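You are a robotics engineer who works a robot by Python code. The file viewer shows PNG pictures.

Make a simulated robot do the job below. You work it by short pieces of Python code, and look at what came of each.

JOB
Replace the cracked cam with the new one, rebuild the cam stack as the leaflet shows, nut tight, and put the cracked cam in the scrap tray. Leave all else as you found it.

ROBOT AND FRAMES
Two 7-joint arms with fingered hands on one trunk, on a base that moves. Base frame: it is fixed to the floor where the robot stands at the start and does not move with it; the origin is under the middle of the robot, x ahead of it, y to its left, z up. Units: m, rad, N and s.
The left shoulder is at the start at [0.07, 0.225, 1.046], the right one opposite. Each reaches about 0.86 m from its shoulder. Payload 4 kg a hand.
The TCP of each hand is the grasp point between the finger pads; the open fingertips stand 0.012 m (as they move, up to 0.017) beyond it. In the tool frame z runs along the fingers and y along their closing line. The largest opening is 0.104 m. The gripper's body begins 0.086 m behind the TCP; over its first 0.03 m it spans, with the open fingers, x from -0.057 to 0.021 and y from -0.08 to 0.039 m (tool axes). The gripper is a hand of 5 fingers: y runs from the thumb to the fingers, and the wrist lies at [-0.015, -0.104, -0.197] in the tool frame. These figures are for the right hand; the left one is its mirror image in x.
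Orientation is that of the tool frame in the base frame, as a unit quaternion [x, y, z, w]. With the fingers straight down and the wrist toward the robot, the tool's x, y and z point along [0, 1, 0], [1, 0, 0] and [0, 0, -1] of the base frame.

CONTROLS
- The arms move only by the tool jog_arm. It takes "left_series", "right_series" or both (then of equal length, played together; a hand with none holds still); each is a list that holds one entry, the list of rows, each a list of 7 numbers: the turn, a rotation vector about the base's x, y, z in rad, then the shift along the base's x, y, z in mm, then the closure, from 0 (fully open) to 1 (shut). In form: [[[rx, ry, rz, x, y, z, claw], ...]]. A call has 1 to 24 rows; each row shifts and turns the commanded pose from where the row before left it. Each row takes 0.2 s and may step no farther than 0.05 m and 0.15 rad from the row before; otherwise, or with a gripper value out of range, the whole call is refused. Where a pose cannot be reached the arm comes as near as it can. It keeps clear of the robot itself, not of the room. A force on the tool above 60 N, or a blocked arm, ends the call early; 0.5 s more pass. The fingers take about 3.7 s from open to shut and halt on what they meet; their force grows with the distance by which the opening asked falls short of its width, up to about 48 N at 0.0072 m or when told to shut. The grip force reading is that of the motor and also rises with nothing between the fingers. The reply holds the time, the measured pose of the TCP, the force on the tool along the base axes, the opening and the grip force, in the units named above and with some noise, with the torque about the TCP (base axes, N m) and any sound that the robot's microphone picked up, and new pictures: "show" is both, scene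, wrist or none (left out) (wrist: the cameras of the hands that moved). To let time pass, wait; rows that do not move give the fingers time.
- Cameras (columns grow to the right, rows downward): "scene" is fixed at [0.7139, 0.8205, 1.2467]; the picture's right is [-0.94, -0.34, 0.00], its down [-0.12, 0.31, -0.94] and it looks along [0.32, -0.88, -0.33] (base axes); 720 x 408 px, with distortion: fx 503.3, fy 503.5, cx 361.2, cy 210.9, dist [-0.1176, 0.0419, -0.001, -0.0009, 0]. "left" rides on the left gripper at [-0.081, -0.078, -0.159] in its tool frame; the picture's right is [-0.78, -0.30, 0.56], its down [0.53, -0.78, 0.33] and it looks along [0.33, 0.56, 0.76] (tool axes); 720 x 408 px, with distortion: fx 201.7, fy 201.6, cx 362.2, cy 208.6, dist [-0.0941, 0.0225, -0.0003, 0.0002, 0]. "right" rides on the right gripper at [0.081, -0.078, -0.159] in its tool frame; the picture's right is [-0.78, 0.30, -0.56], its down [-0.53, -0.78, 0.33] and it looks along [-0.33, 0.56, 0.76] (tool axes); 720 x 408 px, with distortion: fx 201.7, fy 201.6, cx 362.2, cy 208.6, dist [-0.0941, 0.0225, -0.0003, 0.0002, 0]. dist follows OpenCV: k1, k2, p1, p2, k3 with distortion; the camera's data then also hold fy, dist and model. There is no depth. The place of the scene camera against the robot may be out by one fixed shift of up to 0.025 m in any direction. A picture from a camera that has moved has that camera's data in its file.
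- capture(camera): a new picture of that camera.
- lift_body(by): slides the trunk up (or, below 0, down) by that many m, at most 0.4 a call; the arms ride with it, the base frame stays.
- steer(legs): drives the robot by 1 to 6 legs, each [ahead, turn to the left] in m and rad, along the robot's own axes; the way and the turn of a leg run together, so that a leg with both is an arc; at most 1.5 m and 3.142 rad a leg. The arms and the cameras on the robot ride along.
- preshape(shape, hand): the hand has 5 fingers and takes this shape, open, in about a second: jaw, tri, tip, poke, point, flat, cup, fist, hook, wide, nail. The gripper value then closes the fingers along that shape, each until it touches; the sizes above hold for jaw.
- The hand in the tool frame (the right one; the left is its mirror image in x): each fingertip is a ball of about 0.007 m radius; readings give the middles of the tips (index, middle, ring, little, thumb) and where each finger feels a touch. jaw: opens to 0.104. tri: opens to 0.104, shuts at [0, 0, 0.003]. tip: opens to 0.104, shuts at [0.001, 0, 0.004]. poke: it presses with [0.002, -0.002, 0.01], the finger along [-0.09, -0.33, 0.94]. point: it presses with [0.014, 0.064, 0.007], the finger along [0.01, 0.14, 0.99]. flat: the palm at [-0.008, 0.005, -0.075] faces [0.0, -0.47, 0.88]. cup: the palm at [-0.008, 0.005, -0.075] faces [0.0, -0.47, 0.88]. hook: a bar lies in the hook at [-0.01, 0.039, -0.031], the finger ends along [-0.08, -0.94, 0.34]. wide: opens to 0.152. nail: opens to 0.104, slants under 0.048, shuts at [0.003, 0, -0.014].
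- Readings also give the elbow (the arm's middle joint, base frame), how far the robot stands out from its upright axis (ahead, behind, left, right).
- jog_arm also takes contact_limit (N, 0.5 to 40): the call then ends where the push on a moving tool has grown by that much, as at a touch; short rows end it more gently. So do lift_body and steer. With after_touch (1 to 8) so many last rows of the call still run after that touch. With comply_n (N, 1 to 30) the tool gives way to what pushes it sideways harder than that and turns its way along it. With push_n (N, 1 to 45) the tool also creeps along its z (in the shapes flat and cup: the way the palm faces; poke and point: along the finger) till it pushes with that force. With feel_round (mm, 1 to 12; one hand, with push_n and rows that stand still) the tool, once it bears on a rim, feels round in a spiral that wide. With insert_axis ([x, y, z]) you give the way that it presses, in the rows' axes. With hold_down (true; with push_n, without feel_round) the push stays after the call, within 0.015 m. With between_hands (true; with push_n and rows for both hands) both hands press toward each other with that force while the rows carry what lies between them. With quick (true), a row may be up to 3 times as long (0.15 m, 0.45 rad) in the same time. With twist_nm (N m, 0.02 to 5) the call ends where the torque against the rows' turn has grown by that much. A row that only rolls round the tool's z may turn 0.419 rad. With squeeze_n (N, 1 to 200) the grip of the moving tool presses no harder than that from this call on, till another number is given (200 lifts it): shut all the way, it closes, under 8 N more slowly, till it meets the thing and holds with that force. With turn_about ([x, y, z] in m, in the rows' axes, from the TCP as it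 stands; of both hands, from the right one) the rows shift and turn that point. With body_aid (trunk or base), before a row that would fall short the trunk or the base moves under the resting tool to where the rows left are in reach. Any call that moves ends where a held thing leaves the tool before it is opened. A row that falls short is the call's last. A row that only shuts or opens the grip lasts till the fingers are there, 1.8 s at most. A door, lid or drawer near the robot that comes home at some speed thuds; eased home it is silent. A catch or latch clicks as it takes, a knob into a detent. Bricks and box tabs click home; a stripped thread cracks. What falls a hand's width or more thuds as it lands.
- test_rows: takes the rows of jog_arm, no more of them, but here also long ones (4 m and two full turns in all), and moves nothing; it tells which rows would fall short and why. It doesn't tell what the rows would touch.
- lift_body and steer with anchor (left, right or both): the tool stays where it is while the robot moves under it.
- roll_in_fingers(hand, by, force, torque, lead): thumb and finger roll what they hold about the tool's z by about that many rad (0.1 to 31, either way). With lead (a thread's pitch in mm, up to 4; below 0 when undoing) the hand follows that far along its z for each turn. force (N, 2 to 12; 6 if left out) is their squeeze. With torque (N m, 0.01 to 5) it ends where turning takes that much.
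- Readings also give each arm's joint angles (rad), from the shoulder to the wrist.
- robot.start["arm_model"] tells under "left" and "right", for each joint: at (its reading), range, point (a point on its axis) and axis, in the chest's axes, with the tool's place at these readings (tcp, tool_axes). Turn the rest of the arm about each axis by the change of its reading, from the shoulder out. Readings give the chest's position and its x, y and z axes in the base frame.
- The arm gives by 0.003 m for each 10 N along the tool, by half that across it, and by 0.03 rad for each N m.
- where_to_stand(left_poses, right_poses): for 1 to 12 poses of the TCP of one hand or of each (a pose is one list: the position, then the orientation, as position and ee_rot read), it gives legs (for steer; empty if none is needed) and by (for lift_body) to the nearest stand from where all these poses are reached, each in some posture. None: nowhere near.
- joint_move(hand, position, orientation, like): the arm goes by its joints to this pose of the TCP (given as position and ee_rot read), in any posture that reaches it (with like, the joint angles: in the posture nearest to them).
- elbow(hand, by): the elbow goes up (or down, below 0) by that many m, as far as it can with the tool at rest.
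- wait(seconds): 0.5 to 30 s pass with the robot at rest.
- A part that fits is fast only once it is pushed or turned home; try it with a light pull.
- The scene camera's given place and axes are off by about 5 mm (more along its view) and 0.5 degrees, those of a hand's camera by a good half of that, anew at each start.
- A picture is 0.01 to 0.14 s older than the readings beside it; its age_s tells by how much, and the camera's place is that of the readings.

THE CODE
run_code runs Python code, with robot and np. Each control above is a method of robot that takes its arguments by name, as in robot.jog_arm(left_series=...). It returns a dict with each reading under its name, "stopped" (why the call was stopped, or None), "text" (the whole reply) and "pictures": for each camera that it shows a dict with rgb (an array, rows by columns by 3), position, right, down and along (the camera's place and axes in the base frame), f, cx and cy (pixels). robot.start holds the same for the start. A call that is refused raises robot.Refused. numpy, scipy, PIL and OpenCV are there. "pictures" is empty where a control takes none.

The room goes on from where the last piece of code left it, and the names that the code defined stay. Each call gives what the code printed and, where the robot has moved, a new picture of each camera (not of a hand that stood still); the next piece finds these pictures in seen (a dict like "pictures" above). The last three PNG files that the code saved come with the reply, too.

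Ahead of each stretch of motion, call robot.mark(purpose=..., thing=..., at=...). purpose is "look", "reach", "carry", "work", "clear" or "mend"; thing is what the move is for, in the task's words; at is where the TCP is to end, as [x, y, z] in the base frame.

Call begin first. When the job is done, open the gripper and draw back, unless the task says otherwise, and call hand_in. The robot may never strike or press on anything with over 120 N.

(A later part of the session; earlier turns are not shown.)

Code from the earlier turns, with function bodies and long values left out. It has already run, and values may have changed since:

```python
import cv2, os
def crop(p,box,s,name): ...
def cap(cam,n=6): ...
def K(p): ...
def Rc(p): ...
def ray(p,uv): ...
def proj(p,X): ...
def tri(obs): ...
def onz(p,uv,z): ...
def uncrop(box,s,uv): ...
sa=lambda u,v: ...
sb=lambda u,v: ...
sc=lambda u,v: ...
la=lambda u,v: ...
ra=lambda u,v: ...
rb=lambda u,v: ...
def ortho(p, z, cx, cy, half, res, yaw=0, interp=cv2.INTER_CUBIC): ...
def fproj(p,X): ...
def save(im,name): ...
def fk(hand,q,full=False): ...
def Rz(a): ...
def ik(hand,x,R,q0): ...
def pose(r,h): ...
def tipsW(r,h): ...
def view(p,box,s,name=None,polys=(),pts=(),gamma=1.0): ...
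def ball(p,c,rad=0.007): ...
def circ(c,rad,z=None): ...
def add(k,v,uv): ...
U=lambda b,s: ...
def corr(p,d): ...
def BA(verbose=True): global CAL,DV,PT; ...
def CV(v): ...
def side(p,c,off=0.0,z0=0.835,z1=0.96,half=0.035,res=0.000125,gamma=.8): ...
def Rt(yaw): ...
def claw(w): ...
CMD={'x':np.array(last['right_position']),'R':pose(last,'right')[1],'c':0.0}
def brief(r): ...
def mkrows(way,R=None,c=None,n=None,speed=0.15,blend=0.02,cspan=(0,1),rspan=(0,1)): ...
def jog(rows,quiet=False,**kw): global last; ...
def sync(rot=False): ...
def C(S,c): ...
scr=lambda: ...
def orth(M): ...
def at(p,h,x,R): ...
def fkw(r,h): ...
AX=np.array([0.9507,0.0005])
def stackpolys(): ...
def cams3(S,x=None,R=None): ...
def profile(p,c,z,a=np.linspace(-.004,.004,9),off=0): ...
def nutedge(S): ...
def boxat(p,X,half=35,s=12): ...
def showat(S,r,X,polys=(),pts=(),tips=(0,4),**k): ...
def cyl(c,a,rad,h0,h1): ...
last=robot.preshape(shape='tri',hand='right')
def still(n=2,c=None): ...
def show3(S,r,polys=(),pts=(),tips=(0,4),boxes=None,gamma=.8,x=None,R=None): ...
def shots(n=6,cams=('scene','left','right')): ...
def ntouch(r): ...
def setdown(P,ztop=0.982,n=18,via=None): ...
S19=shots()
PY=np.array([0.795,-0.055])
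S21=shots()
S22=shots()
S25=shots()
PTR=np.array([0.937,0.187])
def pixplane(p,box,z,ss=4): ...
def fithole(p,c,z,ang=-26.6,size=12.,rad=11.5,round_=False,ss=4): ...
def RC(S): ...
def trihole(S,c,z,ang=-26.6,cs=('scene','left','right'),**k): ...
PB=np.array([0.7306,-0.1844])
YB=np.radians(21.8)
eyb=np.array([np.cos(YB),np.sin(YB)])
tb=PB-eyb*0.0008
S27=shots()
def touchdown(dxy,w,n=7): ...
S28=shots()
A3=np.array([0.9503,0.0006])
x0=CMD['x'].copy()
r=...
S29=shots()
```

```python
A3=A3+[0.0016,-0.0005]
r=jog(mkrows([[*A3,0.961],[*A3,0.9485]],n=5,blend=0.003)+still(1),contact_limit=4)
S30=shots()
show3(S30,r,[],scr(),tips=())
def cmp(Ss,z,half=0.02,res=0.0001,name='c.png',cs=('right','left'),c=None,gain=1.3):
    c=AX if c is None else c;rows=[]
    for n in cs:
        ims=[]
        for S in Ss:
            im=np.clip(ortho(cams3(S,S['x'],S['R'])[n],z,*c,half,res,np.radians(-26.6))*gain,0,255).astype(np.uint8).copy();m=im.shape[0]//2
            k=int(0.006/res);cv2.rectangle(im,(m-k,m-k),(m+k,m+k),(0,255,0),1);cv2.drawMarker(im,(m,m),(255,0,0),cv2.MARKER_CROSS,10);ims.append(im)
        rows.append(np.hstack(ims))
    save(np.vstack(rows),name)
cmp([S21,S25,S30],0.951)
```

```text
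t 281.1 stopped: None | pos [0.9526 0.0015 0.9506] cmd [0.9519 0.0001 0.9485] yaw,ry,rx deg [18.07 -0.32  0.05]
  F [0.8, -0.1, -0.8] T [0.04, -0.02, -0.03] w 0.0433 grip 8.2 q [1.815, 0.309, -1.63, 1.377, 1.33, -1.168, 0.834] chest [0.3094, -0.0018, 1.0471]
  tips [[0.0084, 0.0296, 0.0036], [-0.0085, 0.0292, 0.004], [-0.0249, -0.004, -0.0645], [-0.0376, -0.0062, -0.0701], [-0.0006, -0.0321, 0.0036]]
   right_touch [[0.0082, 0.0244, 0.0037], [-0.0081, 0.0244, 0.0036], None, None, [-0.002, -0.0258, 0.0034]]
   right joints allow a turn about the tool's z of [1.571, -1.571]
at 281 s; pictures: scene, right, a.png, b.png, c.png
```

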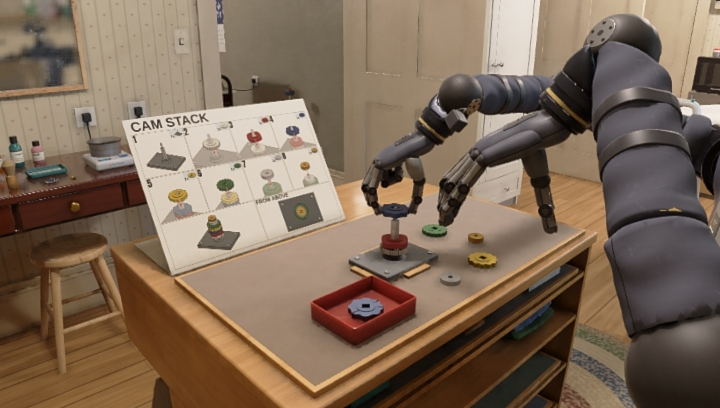

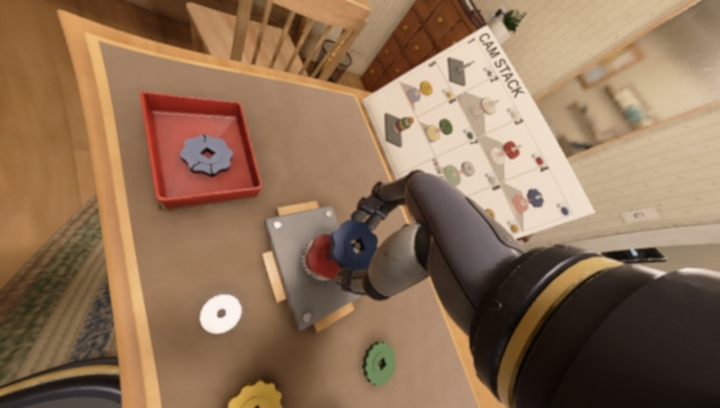

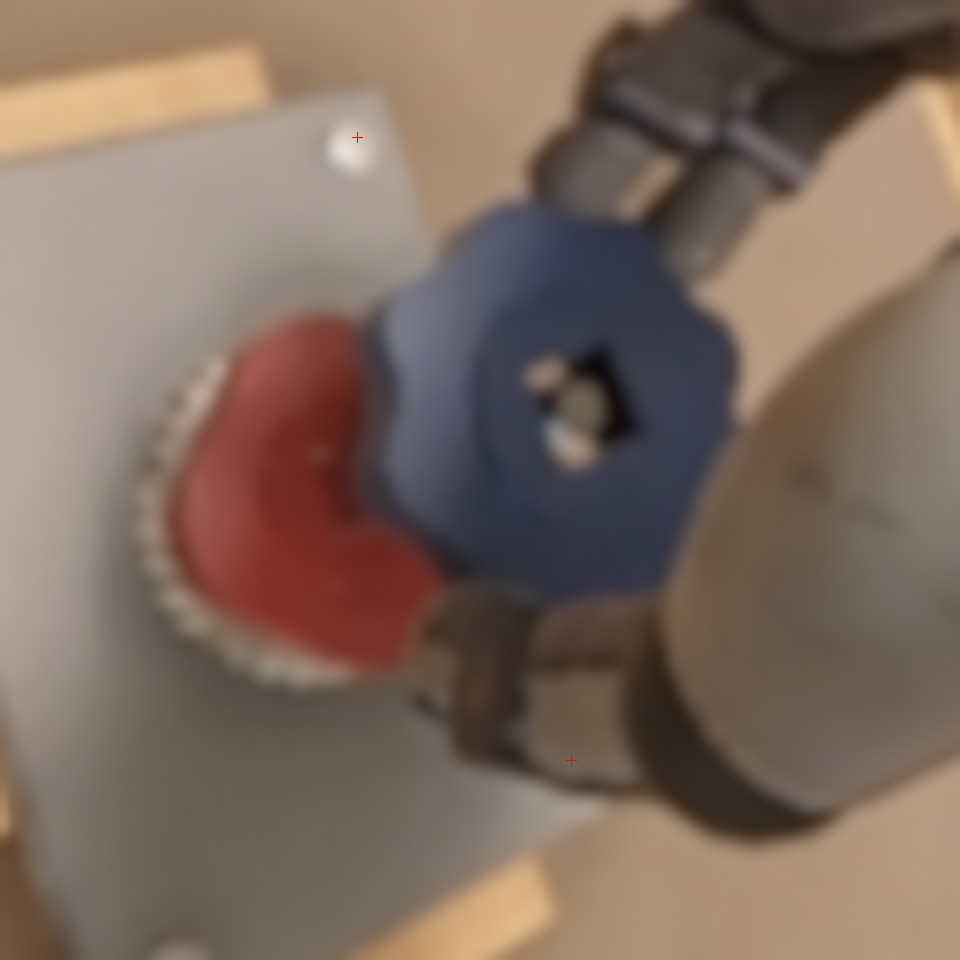

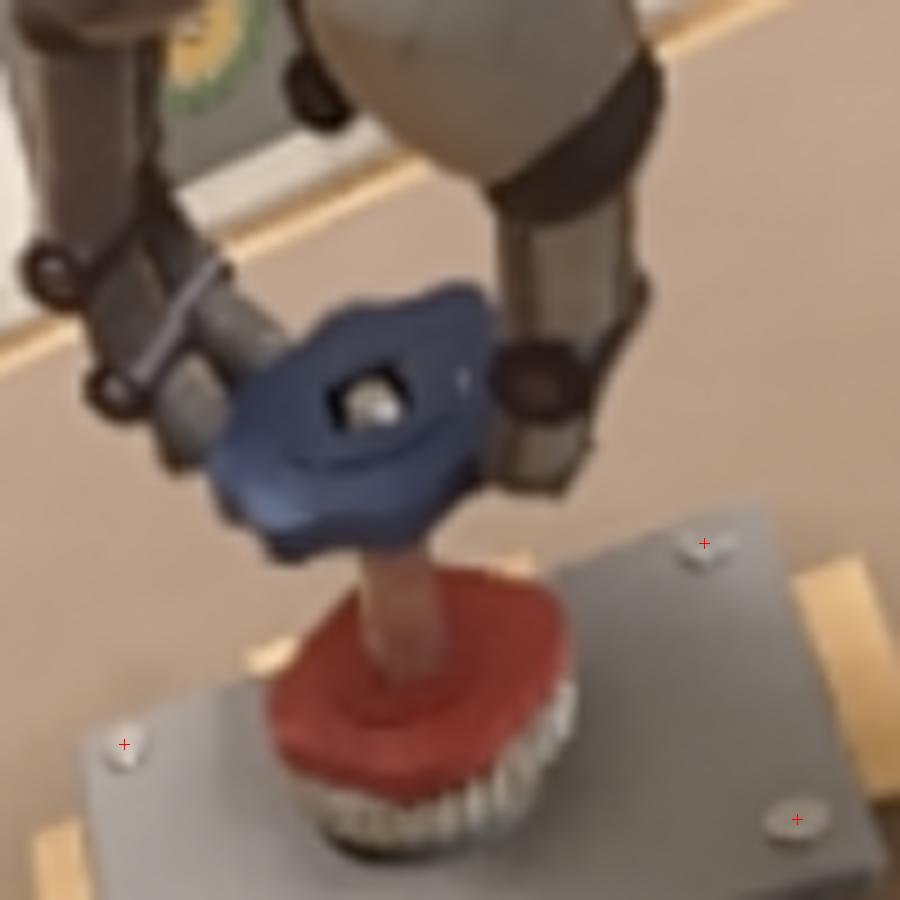

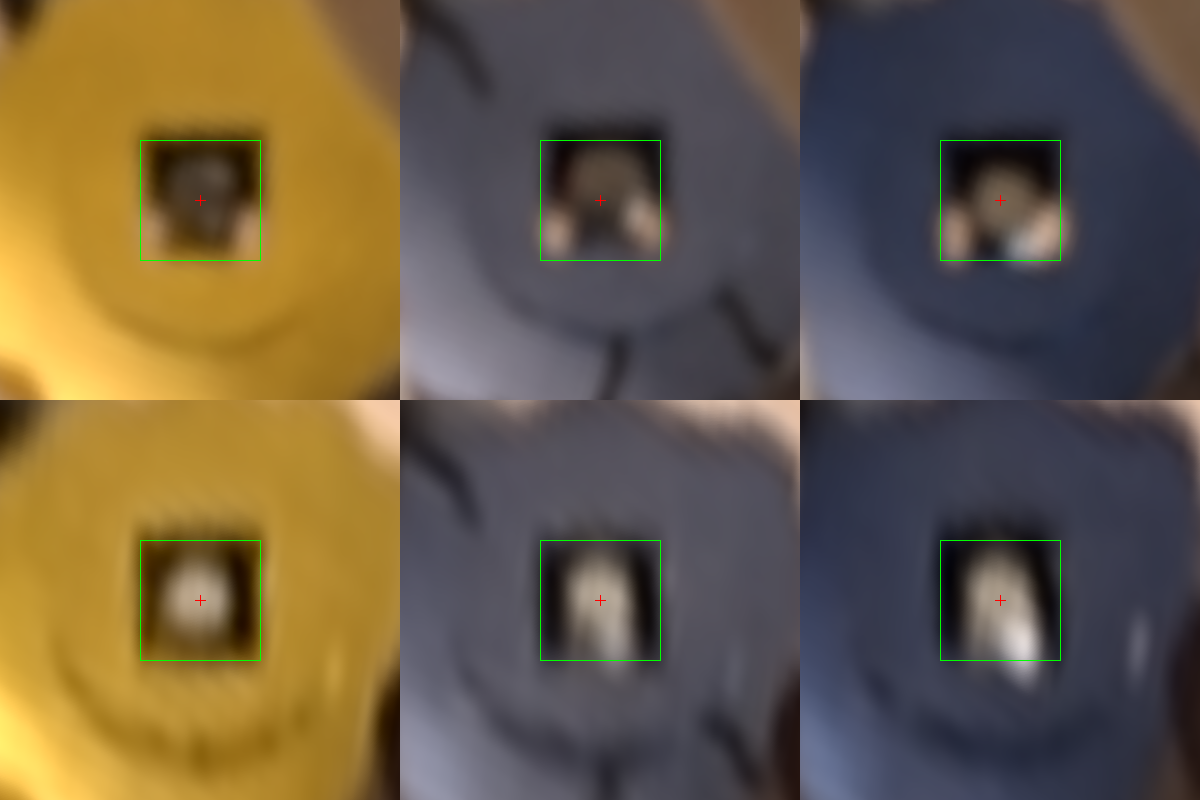

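```python
def down(steps,limit=3.0,**k):
    x0=CMD['x'].copy();z0=last['right_position'][2]
    r=jog([[0,0,0,0,0,-s,CMD['c']] for s in steps],contact_limit=limit,**k)
    if r['stopped']: CMD['x']=np.array([x0[0],x0[1],x0[2]+r['right_position'][2]-z0])
    print('  cmd now',CMD['x']);return r
r=down([3,3,3,2,2,2,2,2,3,4,4,4,4,4,3,2,1.5,1.5,1.5,1.5])
S31=shots()
show3(S31,r,[],[],tips=())
```

```text
t 285.4 stopped: stopped in row 19 (right hand): the force on the tool changed by as much as was asked; the commanded pose now lies on the row's line, as far along as the tool got | pos [0.9499 0.0015 0.9036] cmd [0.9519 0.0001 0.8955] yaw,ry,rx deg [17.98 -0.13  0.19]
  F [-0.7, 0.7, 1.0] T [0.01, -0.01, 0.0] w 0.044 grip 7.8 q [1.74, 0.321, -1.658, 1.417, 1.244, -1.117, 0.89] chest [0.309, -0.0018, 1.0471]
  tips [[0.0084, 0.0296, 0.0036], [-0.0089, 0.0288, 0.0034], [-0.0249, -0.004, -0.0645], [-0.0376, -0.0062, -0.0701], [-0.0003, -0.0322, 0.003]]
   right_touch [[0.0085, 0.0239, 0.0046], [-0.0083, 0.0237, 0.0037], None, None, [-0.0013, -0.0255, 0.0032]]
   right joints allow a turn about the tool's z of [1.745, -1.571]
   stopped in row 19 (right hand) the force on the tool changed by as much as was asked; the commanded pose now lies on the row's line, as far along as the tool got
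  cmd now [0.9519 0.0001 0.9015]
at 285 s; pictures: scene, right, a.png, b.png, c.png
```

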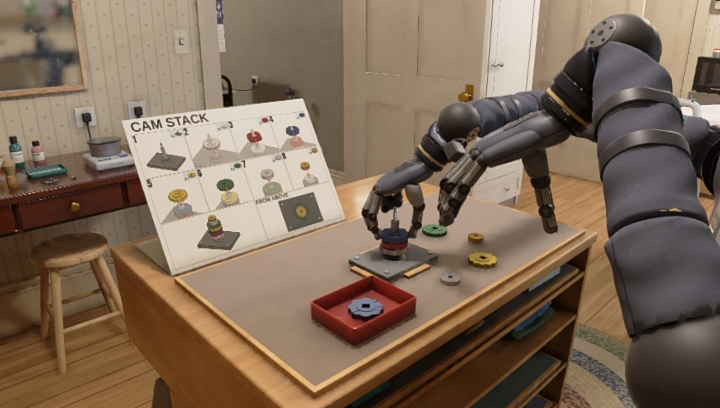

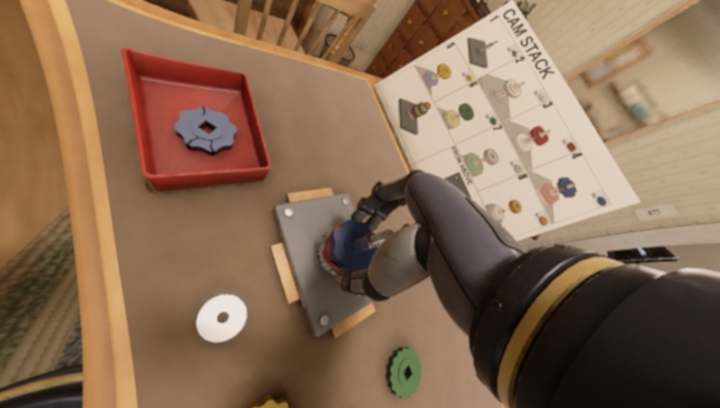

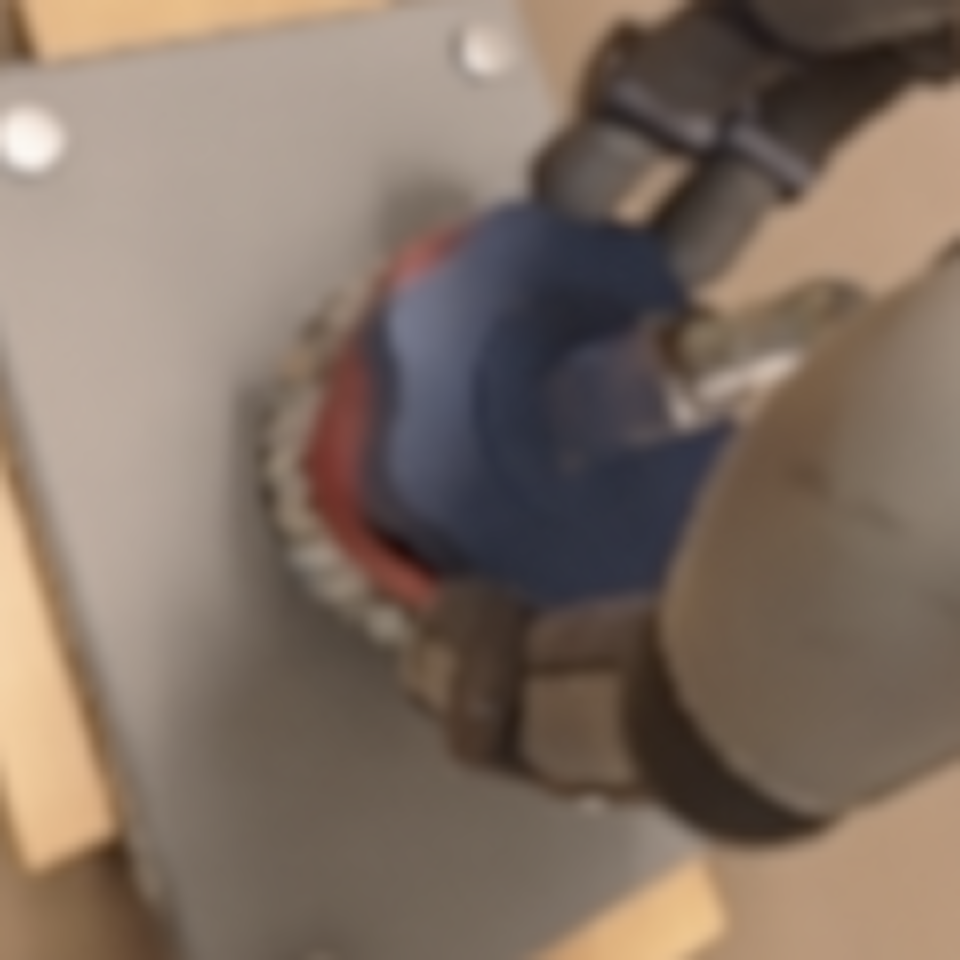

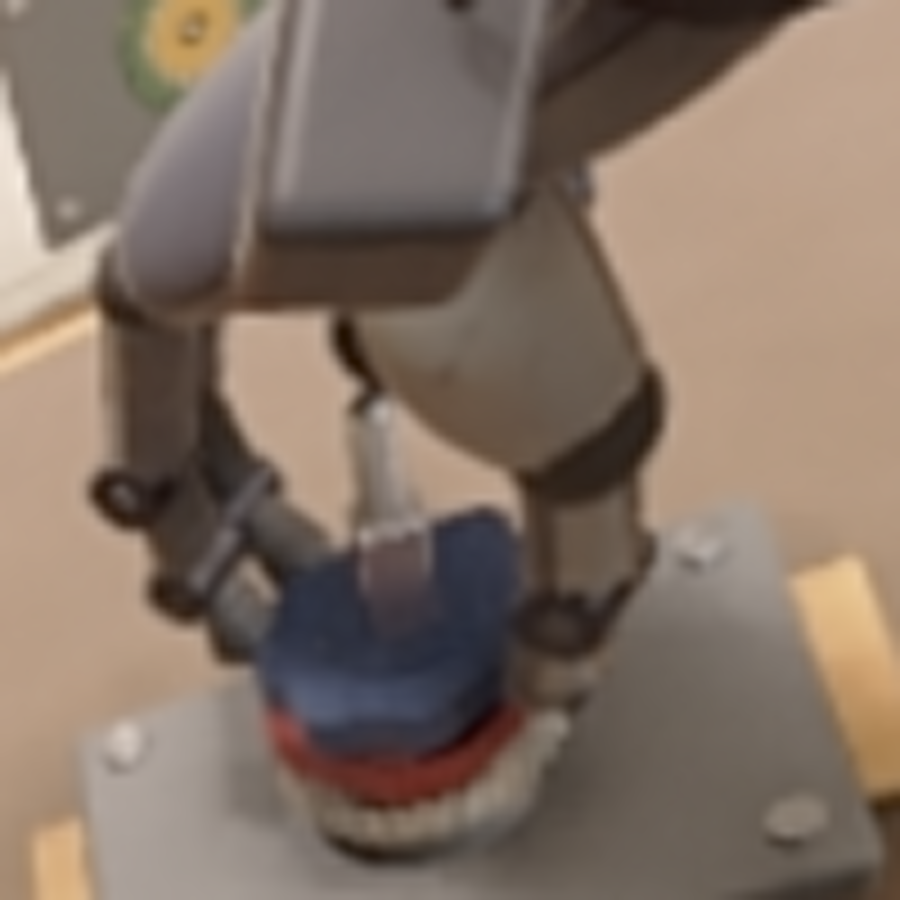

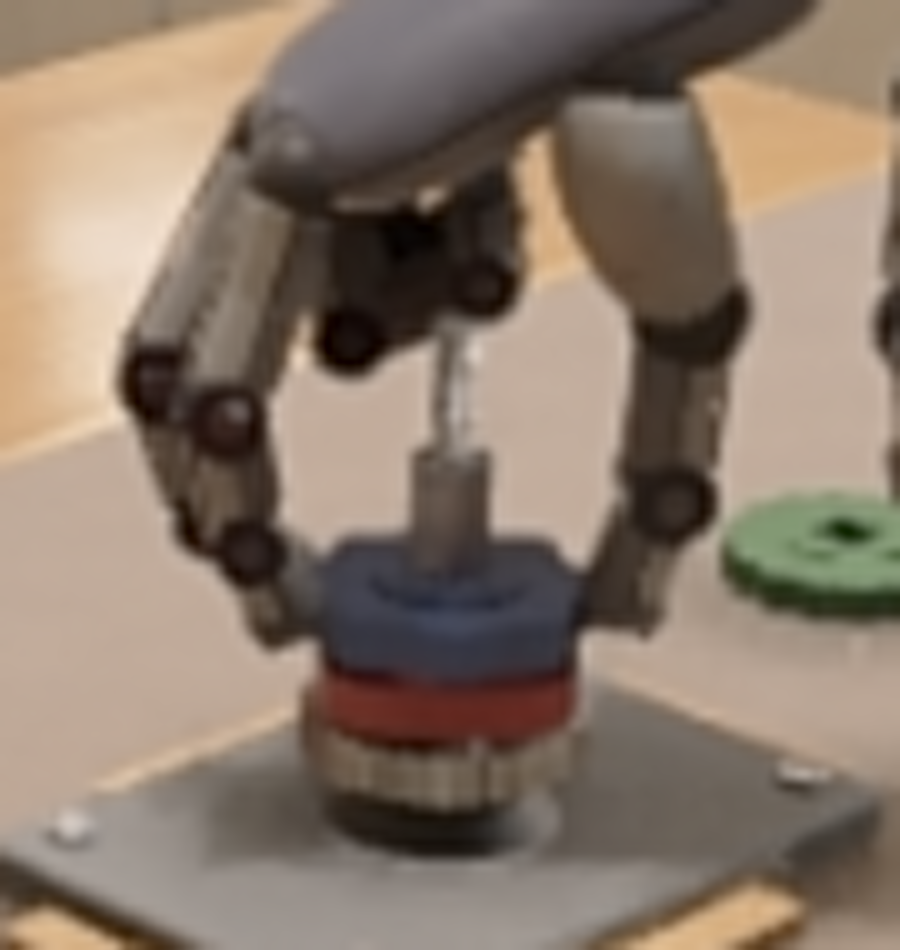

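```python
CMD['x'][2]=0.902
def fetch(thing,prev,c,yawdeg,wrel,w,n=18,back=0.0012):
    yw=np.radians(yawdeg);t=np.array(c)-back*np.array([np.cos(yw),np.sin(yw)])
    robot.mark(purpose="clear",thing=prev,at=[*CMD['x'][:2],0.98])
    r=jog(still(1,claw(wrel)),quiet=True);print(r['stopped'],r['right_width'])
    robot.mark(purpose="reach",thing=thing,at=[*t,0.853])
    x0=CMD['x'].copy();d=x0[:2]-t;d/=np.linalg.norm(d)
    return jog(mkrows([[x0[0],x0[1],0.99],[*(t+0.03*d),0.975],[*t,0.92],[*t,0.859]],Rt(yw),claw(w),n=n,blend=0.025,cspan=(0.3,0.7),rspan=(0.35,0.8))+still(1,claw(w)))
r=fetch("yellow cam","new cam",(0.7952,-0.0548),19.9,0.064,0.064)
S32=shots()
print(trihole(S32,PY,0.8544))
showat(S32,r,[*PY,0.86],tips=(0,1,4))
save(np.hstack([side(cams3(S)['scene'],AX,0,0.85,0.955,0.035,0.000125) for S in [S22,S32]]),'b.png')
```

```text
None 0.0658
t 291.1 stopped: None | pos [ 0.7934 -0.0549  0.8602] cmd [ 0.7941 -0.0552  0.859 ] yaw,ry,rx deg [19.79 -0.09 -0.07]
  F [0.0, 0.0, 0.5] T [0.04, -0.02, -0.01] w 0.0658 grip 0.1 q [1.723, 0.648, -1.707, 2.138, 1.03, -1.229, 1.271] chest [0.3093, -0.0018, 1.0469]
  tips [[0.0093, 0.0391, 0.0033], [-0.0082, 0.0392, 0.0046], [-0.0253, -0.0063, -0.0557], [-0.0363, -0.009, -0.0617], [-0.0002, -0.0404, 0.0034]]
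   right joints allow a turn about the tool's z of [2.443, -3.84]
(array([ 0.7952, -0.0547,  0.8543]), [array([-0. ,  0.1]), array([ 0.3, -0.3]), array([-0.4, -0.1])], [('scene', array([ 0.7951, -0.0548]), -24.55, 11.75), ('left', array([ 0.795 , -0.0541]), -25.18, 11.82), ('right', array([ 0.7953, -0.0551]), -24.21, 11.36)])
at 291 s; pictures: scene, right, a.png, c.png, b.png
```

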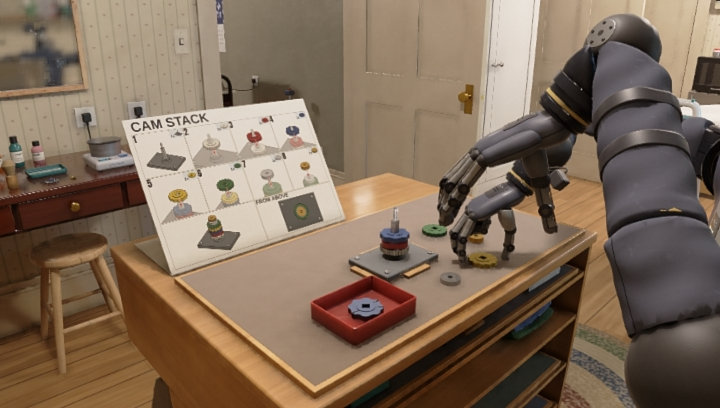

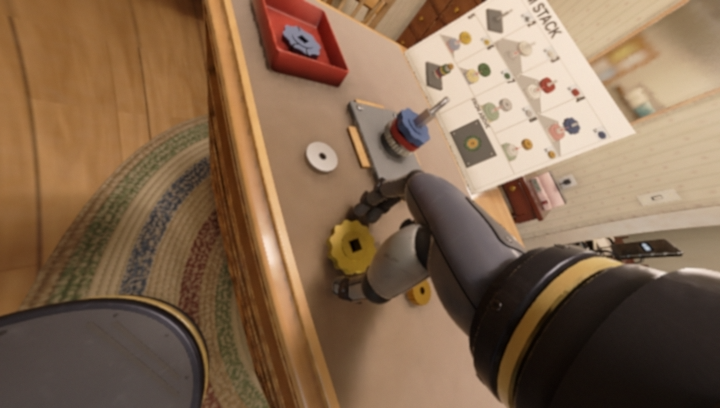

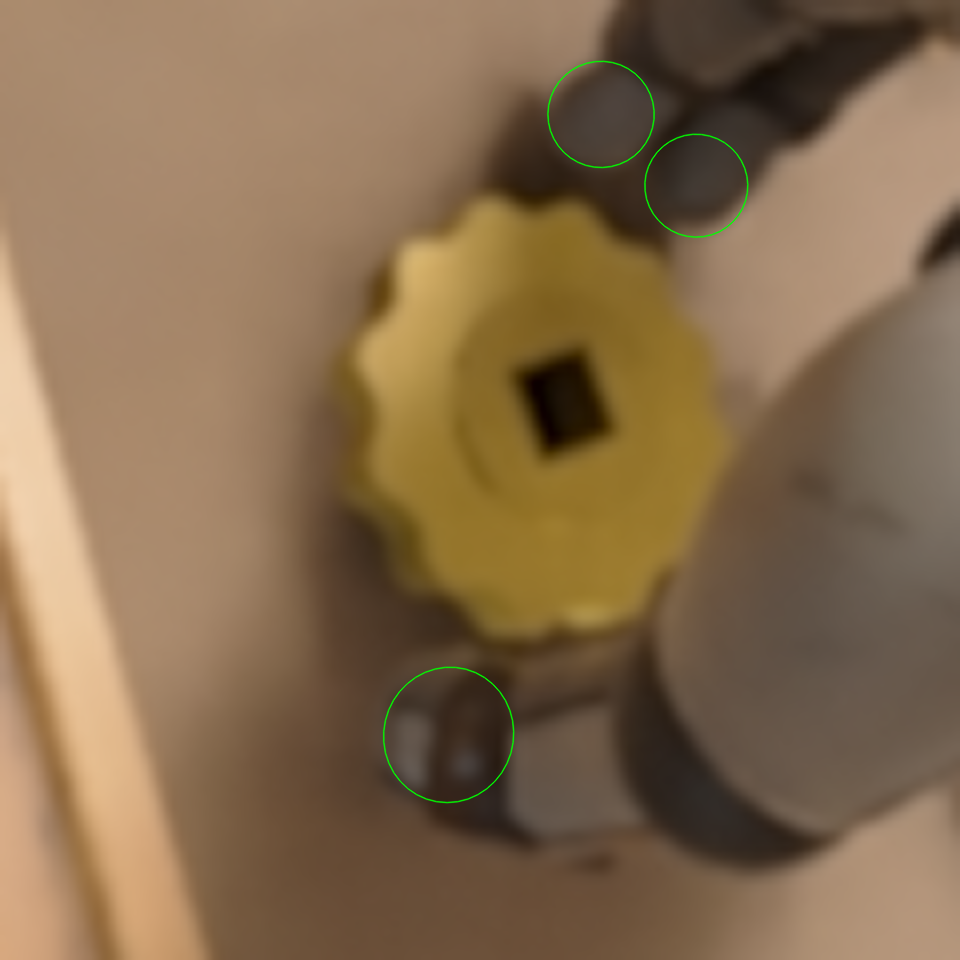

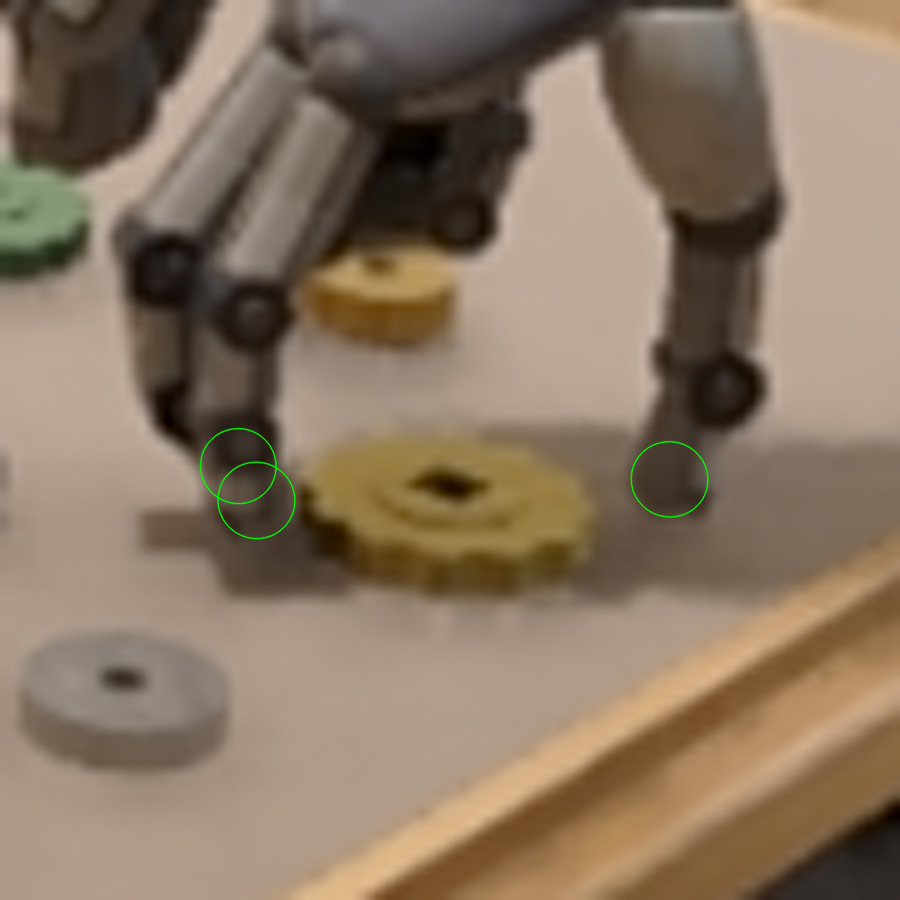

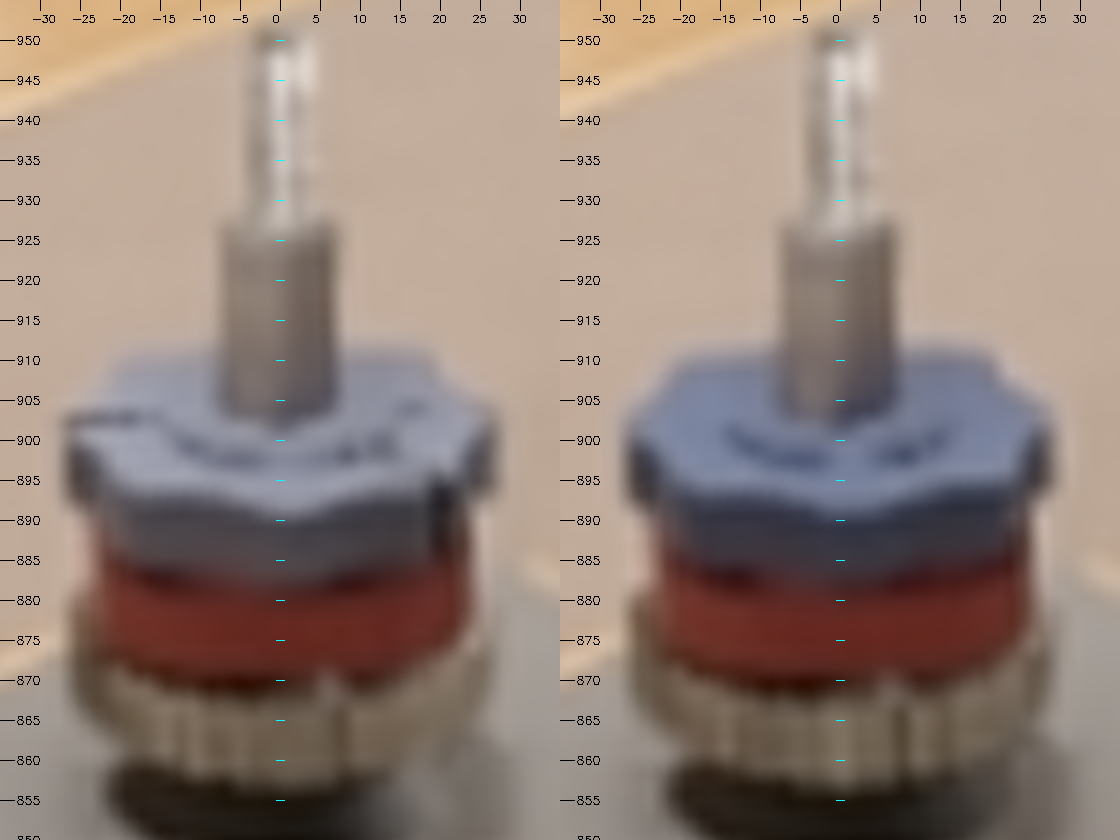

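```python
r=touchdown((0.7,0.1),0.058)
r=jog([[0,0,0,0,0,0,1.0]]+still(5,1.0),squeeze_n=8)
S33=shots();X,e,out=trihole(S33,PY,0.855);print(X,out)
def bring(thing,X,ang,zend,n=18,zh=0.967):
    yw0=np.arctan2(CMD['R'][1,1],CMD['R'][0,1]);dy=np.radians(-26.6-ang) if ang is not None else 0
    off=(Rz(dy)@(X-CMD['x']))[:2];t=AX-off;print('offset',off,'turn',np.degrees(dy))
    robot.mark(purpose="carry",thing=thing,at=[*t,zend])
    x0=CMD['x'].copy();d=x0[:2]-t;d/=np.linalg.norm(d)
    return jog(mkrows([x0+[0,0,0.06],[*(t+0.09*d),0.982],[*t,0.982],[*t,zh]],Rt(yw0+dy),1.0,n=n,blend=0.03,rspan=(0.1,0.8))+still(1))
if ntouch(r)==3 and np.linalg.norm((X-CMD['x'])[:2])<0.003:
    r=bring("yellow cam",X,(out[1][2]+out[2][2])/2,0.914)
    S34=shots();print(trihole(S34,AX,0.970,cs=('scene','left')))
    show3(S34,r,[circ([*AX,0.969],0.0265)],scr(),tips=())
```

```text
t 293.1 stopped: stopped in row 7 (right hand): the force on the tool changed by as much as was asked; the commanded pose now lies on the row's line, as far along as the tool got | pos [ 0.7939 -0.0547  0.8541] cmd [ 0.7948 -0.0551  0.8486] yaw,ry,rx deg [19.79 -0.09 -0.07]
  F [0.9, -1.6, 0.1] T [0.05, 0.02, -0.04] w 0.0593 grip 0.1 q [1.71, 0.648, -1.712, 2.135, 1.014, -1.223, 1.274] chest [0.3092, -0.0019, 1.0469]
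  tips [[0.0082, 0.0358, 0.0031], [-0.0093, 0.0369, 0.0047], [-0.025, -0.0077, -0.0556], [-0.0367, -0.0081, -0.0621], [-0.0001, -0.0364, 0.0031]]
   right_touch [None, None, None, None, [0.0039, -0.0419, 0.0119]]
   right joints allow a turn about the tool's z of [2.443, -3.84]
   stopped in row 7 (right hand) the force on the tool changed by as much as was asked; the commanded pose now lies on the row's line, as far along as the tool got
t 295.6 stopped: None | pos [ 0.794  -0.0547  0.8542] cmd [ 0.7948 -0.0551  0.8529] yaw,ry,rx deg [19.79 -0.16  0.03]
  F [1.3, -0.4, 0.7] T [0.0, -0.02, 0.0] w 0.0446 grip 7.6 q [1.71, 0.648, -1.712, 2.135, 1.014, -1.223, 1.274] chest [0.3093, -0.0019, 1.0469]
  tips [[0.0091, 0.0283, 0.004], [-0.0078, 0.0288, 0.0042], [-0.0247, -0.0051, -0.0657], [-0.0367, -0.0062, -0.0698], [-0.0004, -0.0331, 0.0024]]
   right_mean force [0.03, 0.03, 0.92]
   right_touch [[0.0074, 0.0227, 0.0038], [-0.0082, 0.0239, 0.0058], None, None, [-0.0015, -0.028, 0.0041]]
   right joints allow a turn about the tool's z of [2.443, -3.84]
[ 0.7941 -0.0553  0.8544] [('scene', array([ 0.7941, -0.0545]), -24.03, 11.58), ('left', array([ 0.7939, -0.0547]), -24.9, 11.88), ('right', array([ 0.7934, -0.0552]), -23.25, 11.24)]
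offset [-0.0007 -0.0001] turn -2.5250000000000026
t 299.5 stopped: None | pos [0.9525 0.0028 0.9671] cmd [0.9514 0.0006 0.967 ] yaw,ry,rx deg [17.25 -0.16  0.02]
  F [-0.5, 0.7, -0.6] T [0.01, 0.02, 0.02] w 0.0448 grip 8.1 q [1.82, 0.297, -1.585, 1.354, 1.332, -1.216, 0.822] chest [0.3094, -0.0019, 1.0467]
  tips [[0.0091, 0.0283, 0.004], [-0.0078, 0.0288, 0.0042], [-0.0247, -0.0051, -0.0657], [-0.0367, -0.0062, -0.0698], [-0.0004, -0.0331, 0.0024]]
   right_touch [[0.0081, 0.0229, 0.0034], [-0.007, 0.024, 0.004], None, None, [-0.0015, -0.0269, 0.0029]]
   right joints allow a turn about the tool's z of [1.571, -1.396]
(array([0.9505, 0.0018, 0.968 ]), [array([0.3, 0.4]), array([-0.2, -0.6])], [('scene', array([0.95  , 0.0053]), -6.3, -4.95), ('left', array([0.9468, 0.0037]), -26.89, 11.24)])
at 300 s; pictures: scene, right, a.png, b.png, c.png
```

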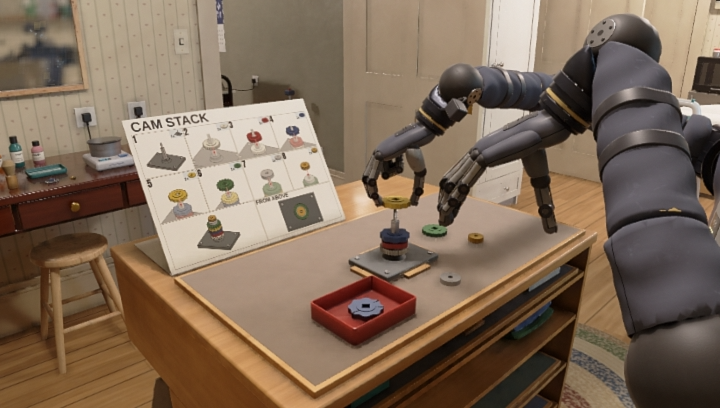

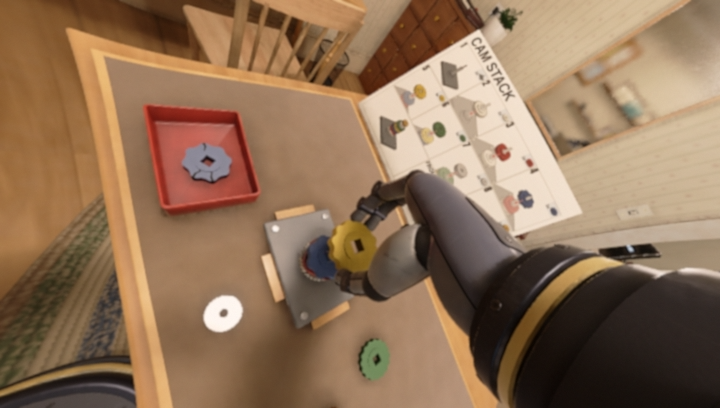

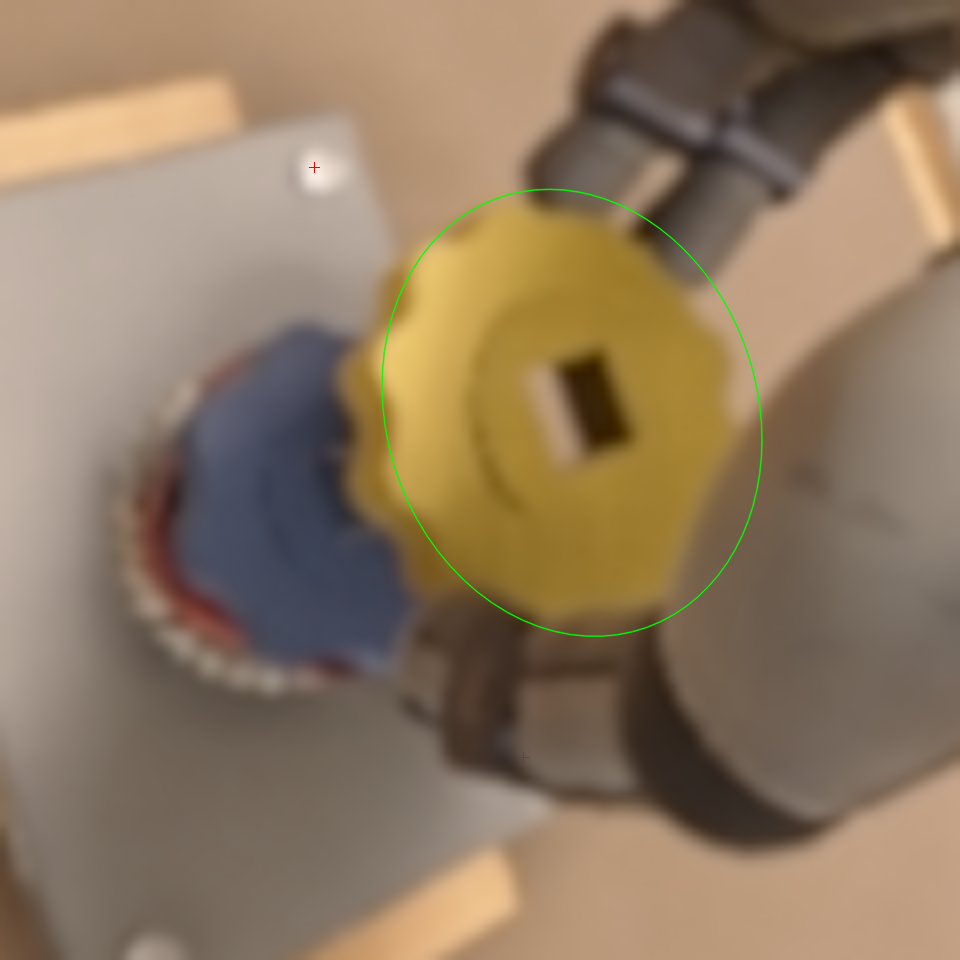

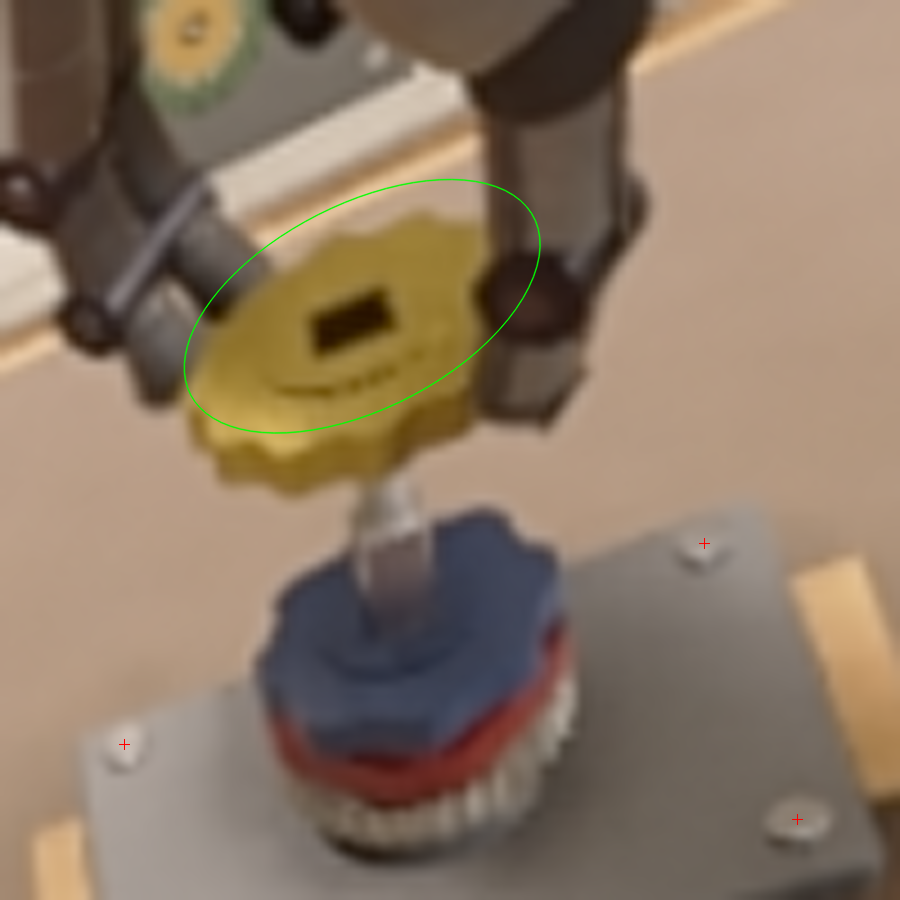

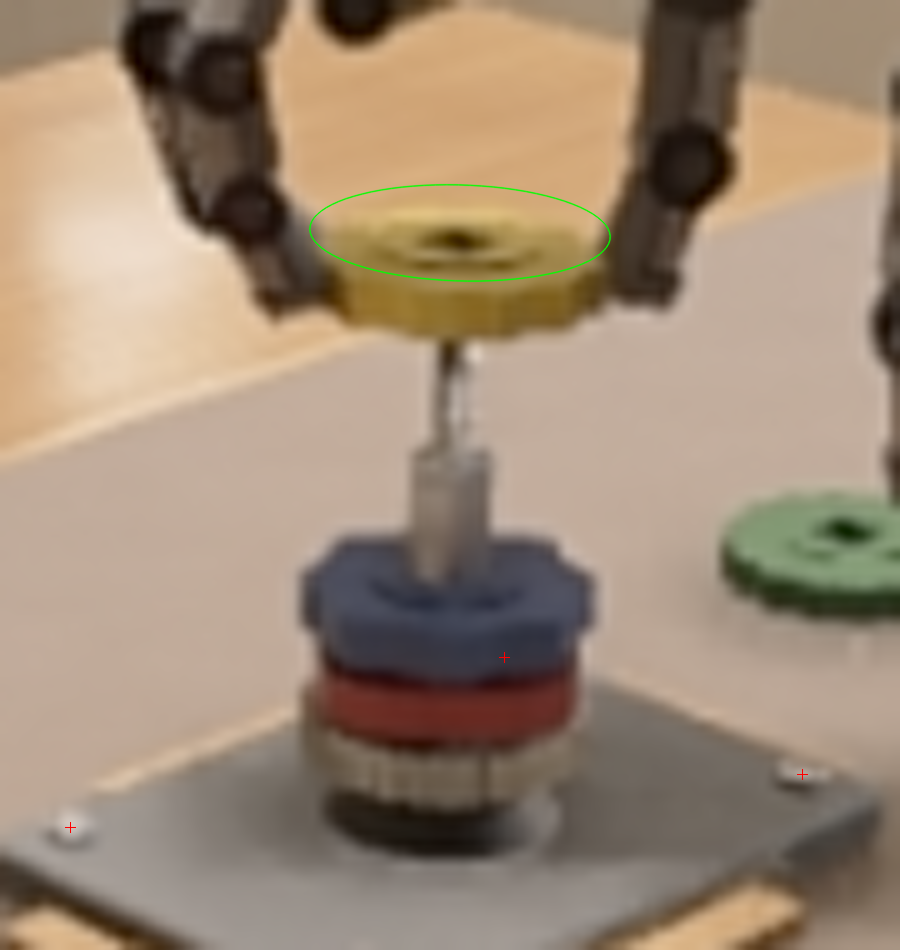

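```python
A3=CMD['x'][:2]+[0.0,-0.0008]
r=jog(mkrows([[*A3,0.962],[*A3,0.950]],n=5,blend=0.003)+still(1),contact_limit=4)
S35=shots()
cmp([S21,S30,S35],0.951)
save(np.hstack([side(cams3(S)['scene'],AX,0,0.915,0.97,0.035,0.000125) for S in [S21,S30,S35]]),'b.png')
```

```text
t 301.0 stopped: None | pos [ 0.9507 -0.      0.9513] cmd [ 0.9514 -0.0002  0.95  ] yaw,ry,rx deg [17.25 -0.09 -0.07]
  F [0.6, -0.3, -1.5] T [-0.01, -0.01, 0.0] w 0.0444 grip 7.6 q [1.796, 0.307, -1.595, 1.375, 1.304, -1.199, 0.841] chest [0.3094, -0.0019, 1.0467]
  tips [[0.0091, 0.0283, 0.004], [-0.0078, 0.0288, 0.0042], [-0.0247, -0.0051, -0.0657], [-0.0367, -0.0062, -0.0698], [-0.0004, -0.0331, 0.0024]]
   right_touch [[0.0082, 0.0228, 0.0039], [-0.0067, 0.0242, 0.004], None, None, [-0.0014, -0.0275, 0.0029]]
   right joints allow a turn about the tool's z of [1.571, -1.571]
at 301 s; pictures: scene, right, c.png, b.png
```

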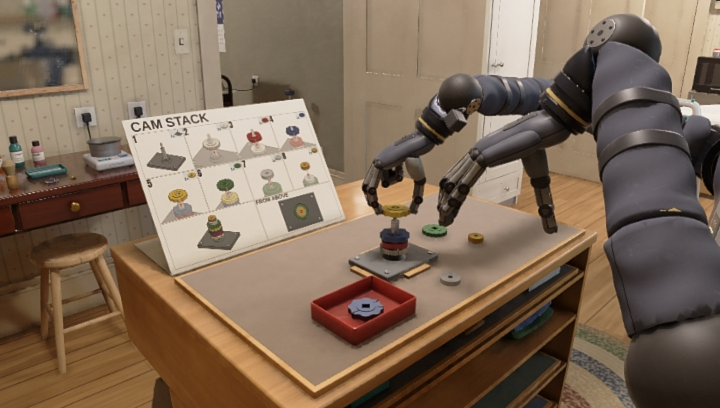

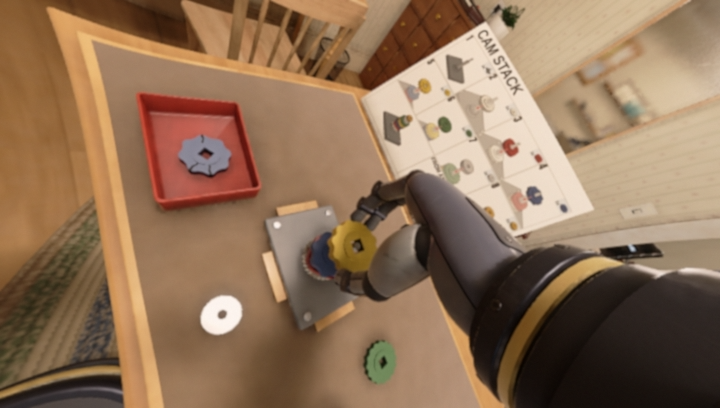

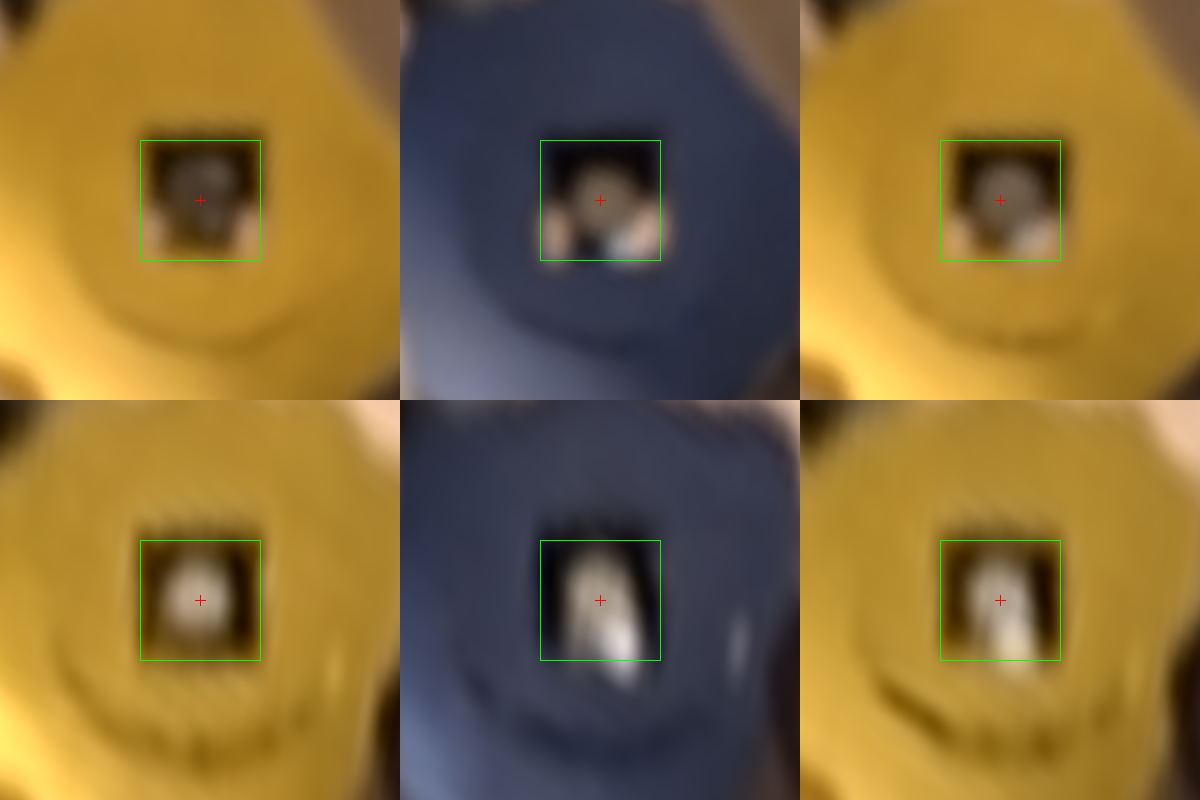

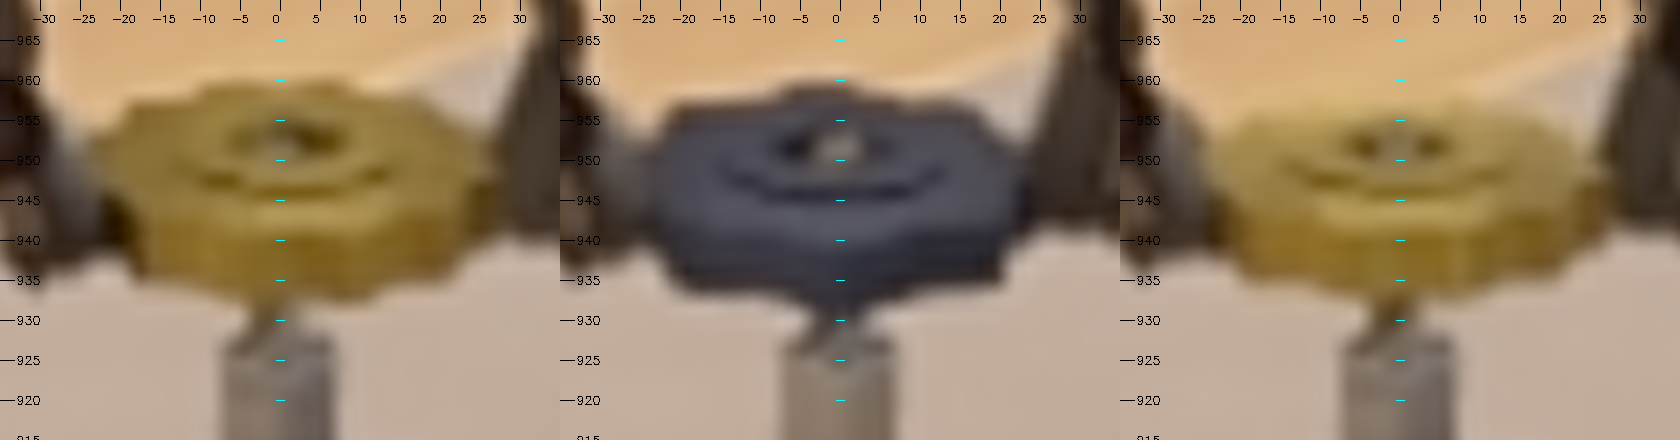

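```python
r=down([3,3,3,2,2,2,2,2,3,4,4,3,2,1.5,1.5,1.5,1.5,1.5])
S36=shots()
show3(S36,r,[],[],tips=())
save(np.hstack([side(cams3(S)['scene'],AX,0,0.86,0.955,0.035,0.000125) for S in [S19,S36]]),'b.png')
```

```text
t 304.7 stopped: stopped in row 16 (right hand): the force on the tool changed by as much as was asked; the commanded pose now lies on the row's line, as far along as the tool got | pos [0.9509 0.0015 0.9173] cmd [ 0.9514 -0.0002  0.9075] yaw,ry,rx deg [17.25 -0.09 -0.07]
  F [0.3, 0.9, 1.5] T [-0.02, -0.03, -0.03] w 0.0443 grip 8.0 q [1.735, 0.318, -1.614, 1.408, 1.237, -1.159, 0.881] chest [0.3091, -0.0017, 1.0476]
  tips [[0.0091, 0.0283, 0.004], [-0.0077, 0.0276, 0.0044], [-0.0257, -0.0042, -0.0646], [-0.0367, -0.0062, -0.0698], [-0.0004, -0.0331, 0.0024]]
   right_touch [[0.0076, 0.0232, 0.0039], [-0.0069, 0.0237, 0.0037], None, None, [-0.0012, -0.0271, 0.0026]]
   right joints allow a turn about the tool's z of [1.571, -1.571]
   stopped in row 16 (right hand) the force on the tool changed by as much as was asked; the commanded pose now lies on the row's line, as far along as the tool got
  cmd now [ 0.9514 -0.0002  0.916 ]
at 305 s; pictures: scene, right, a.png, c.png, b.png
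```

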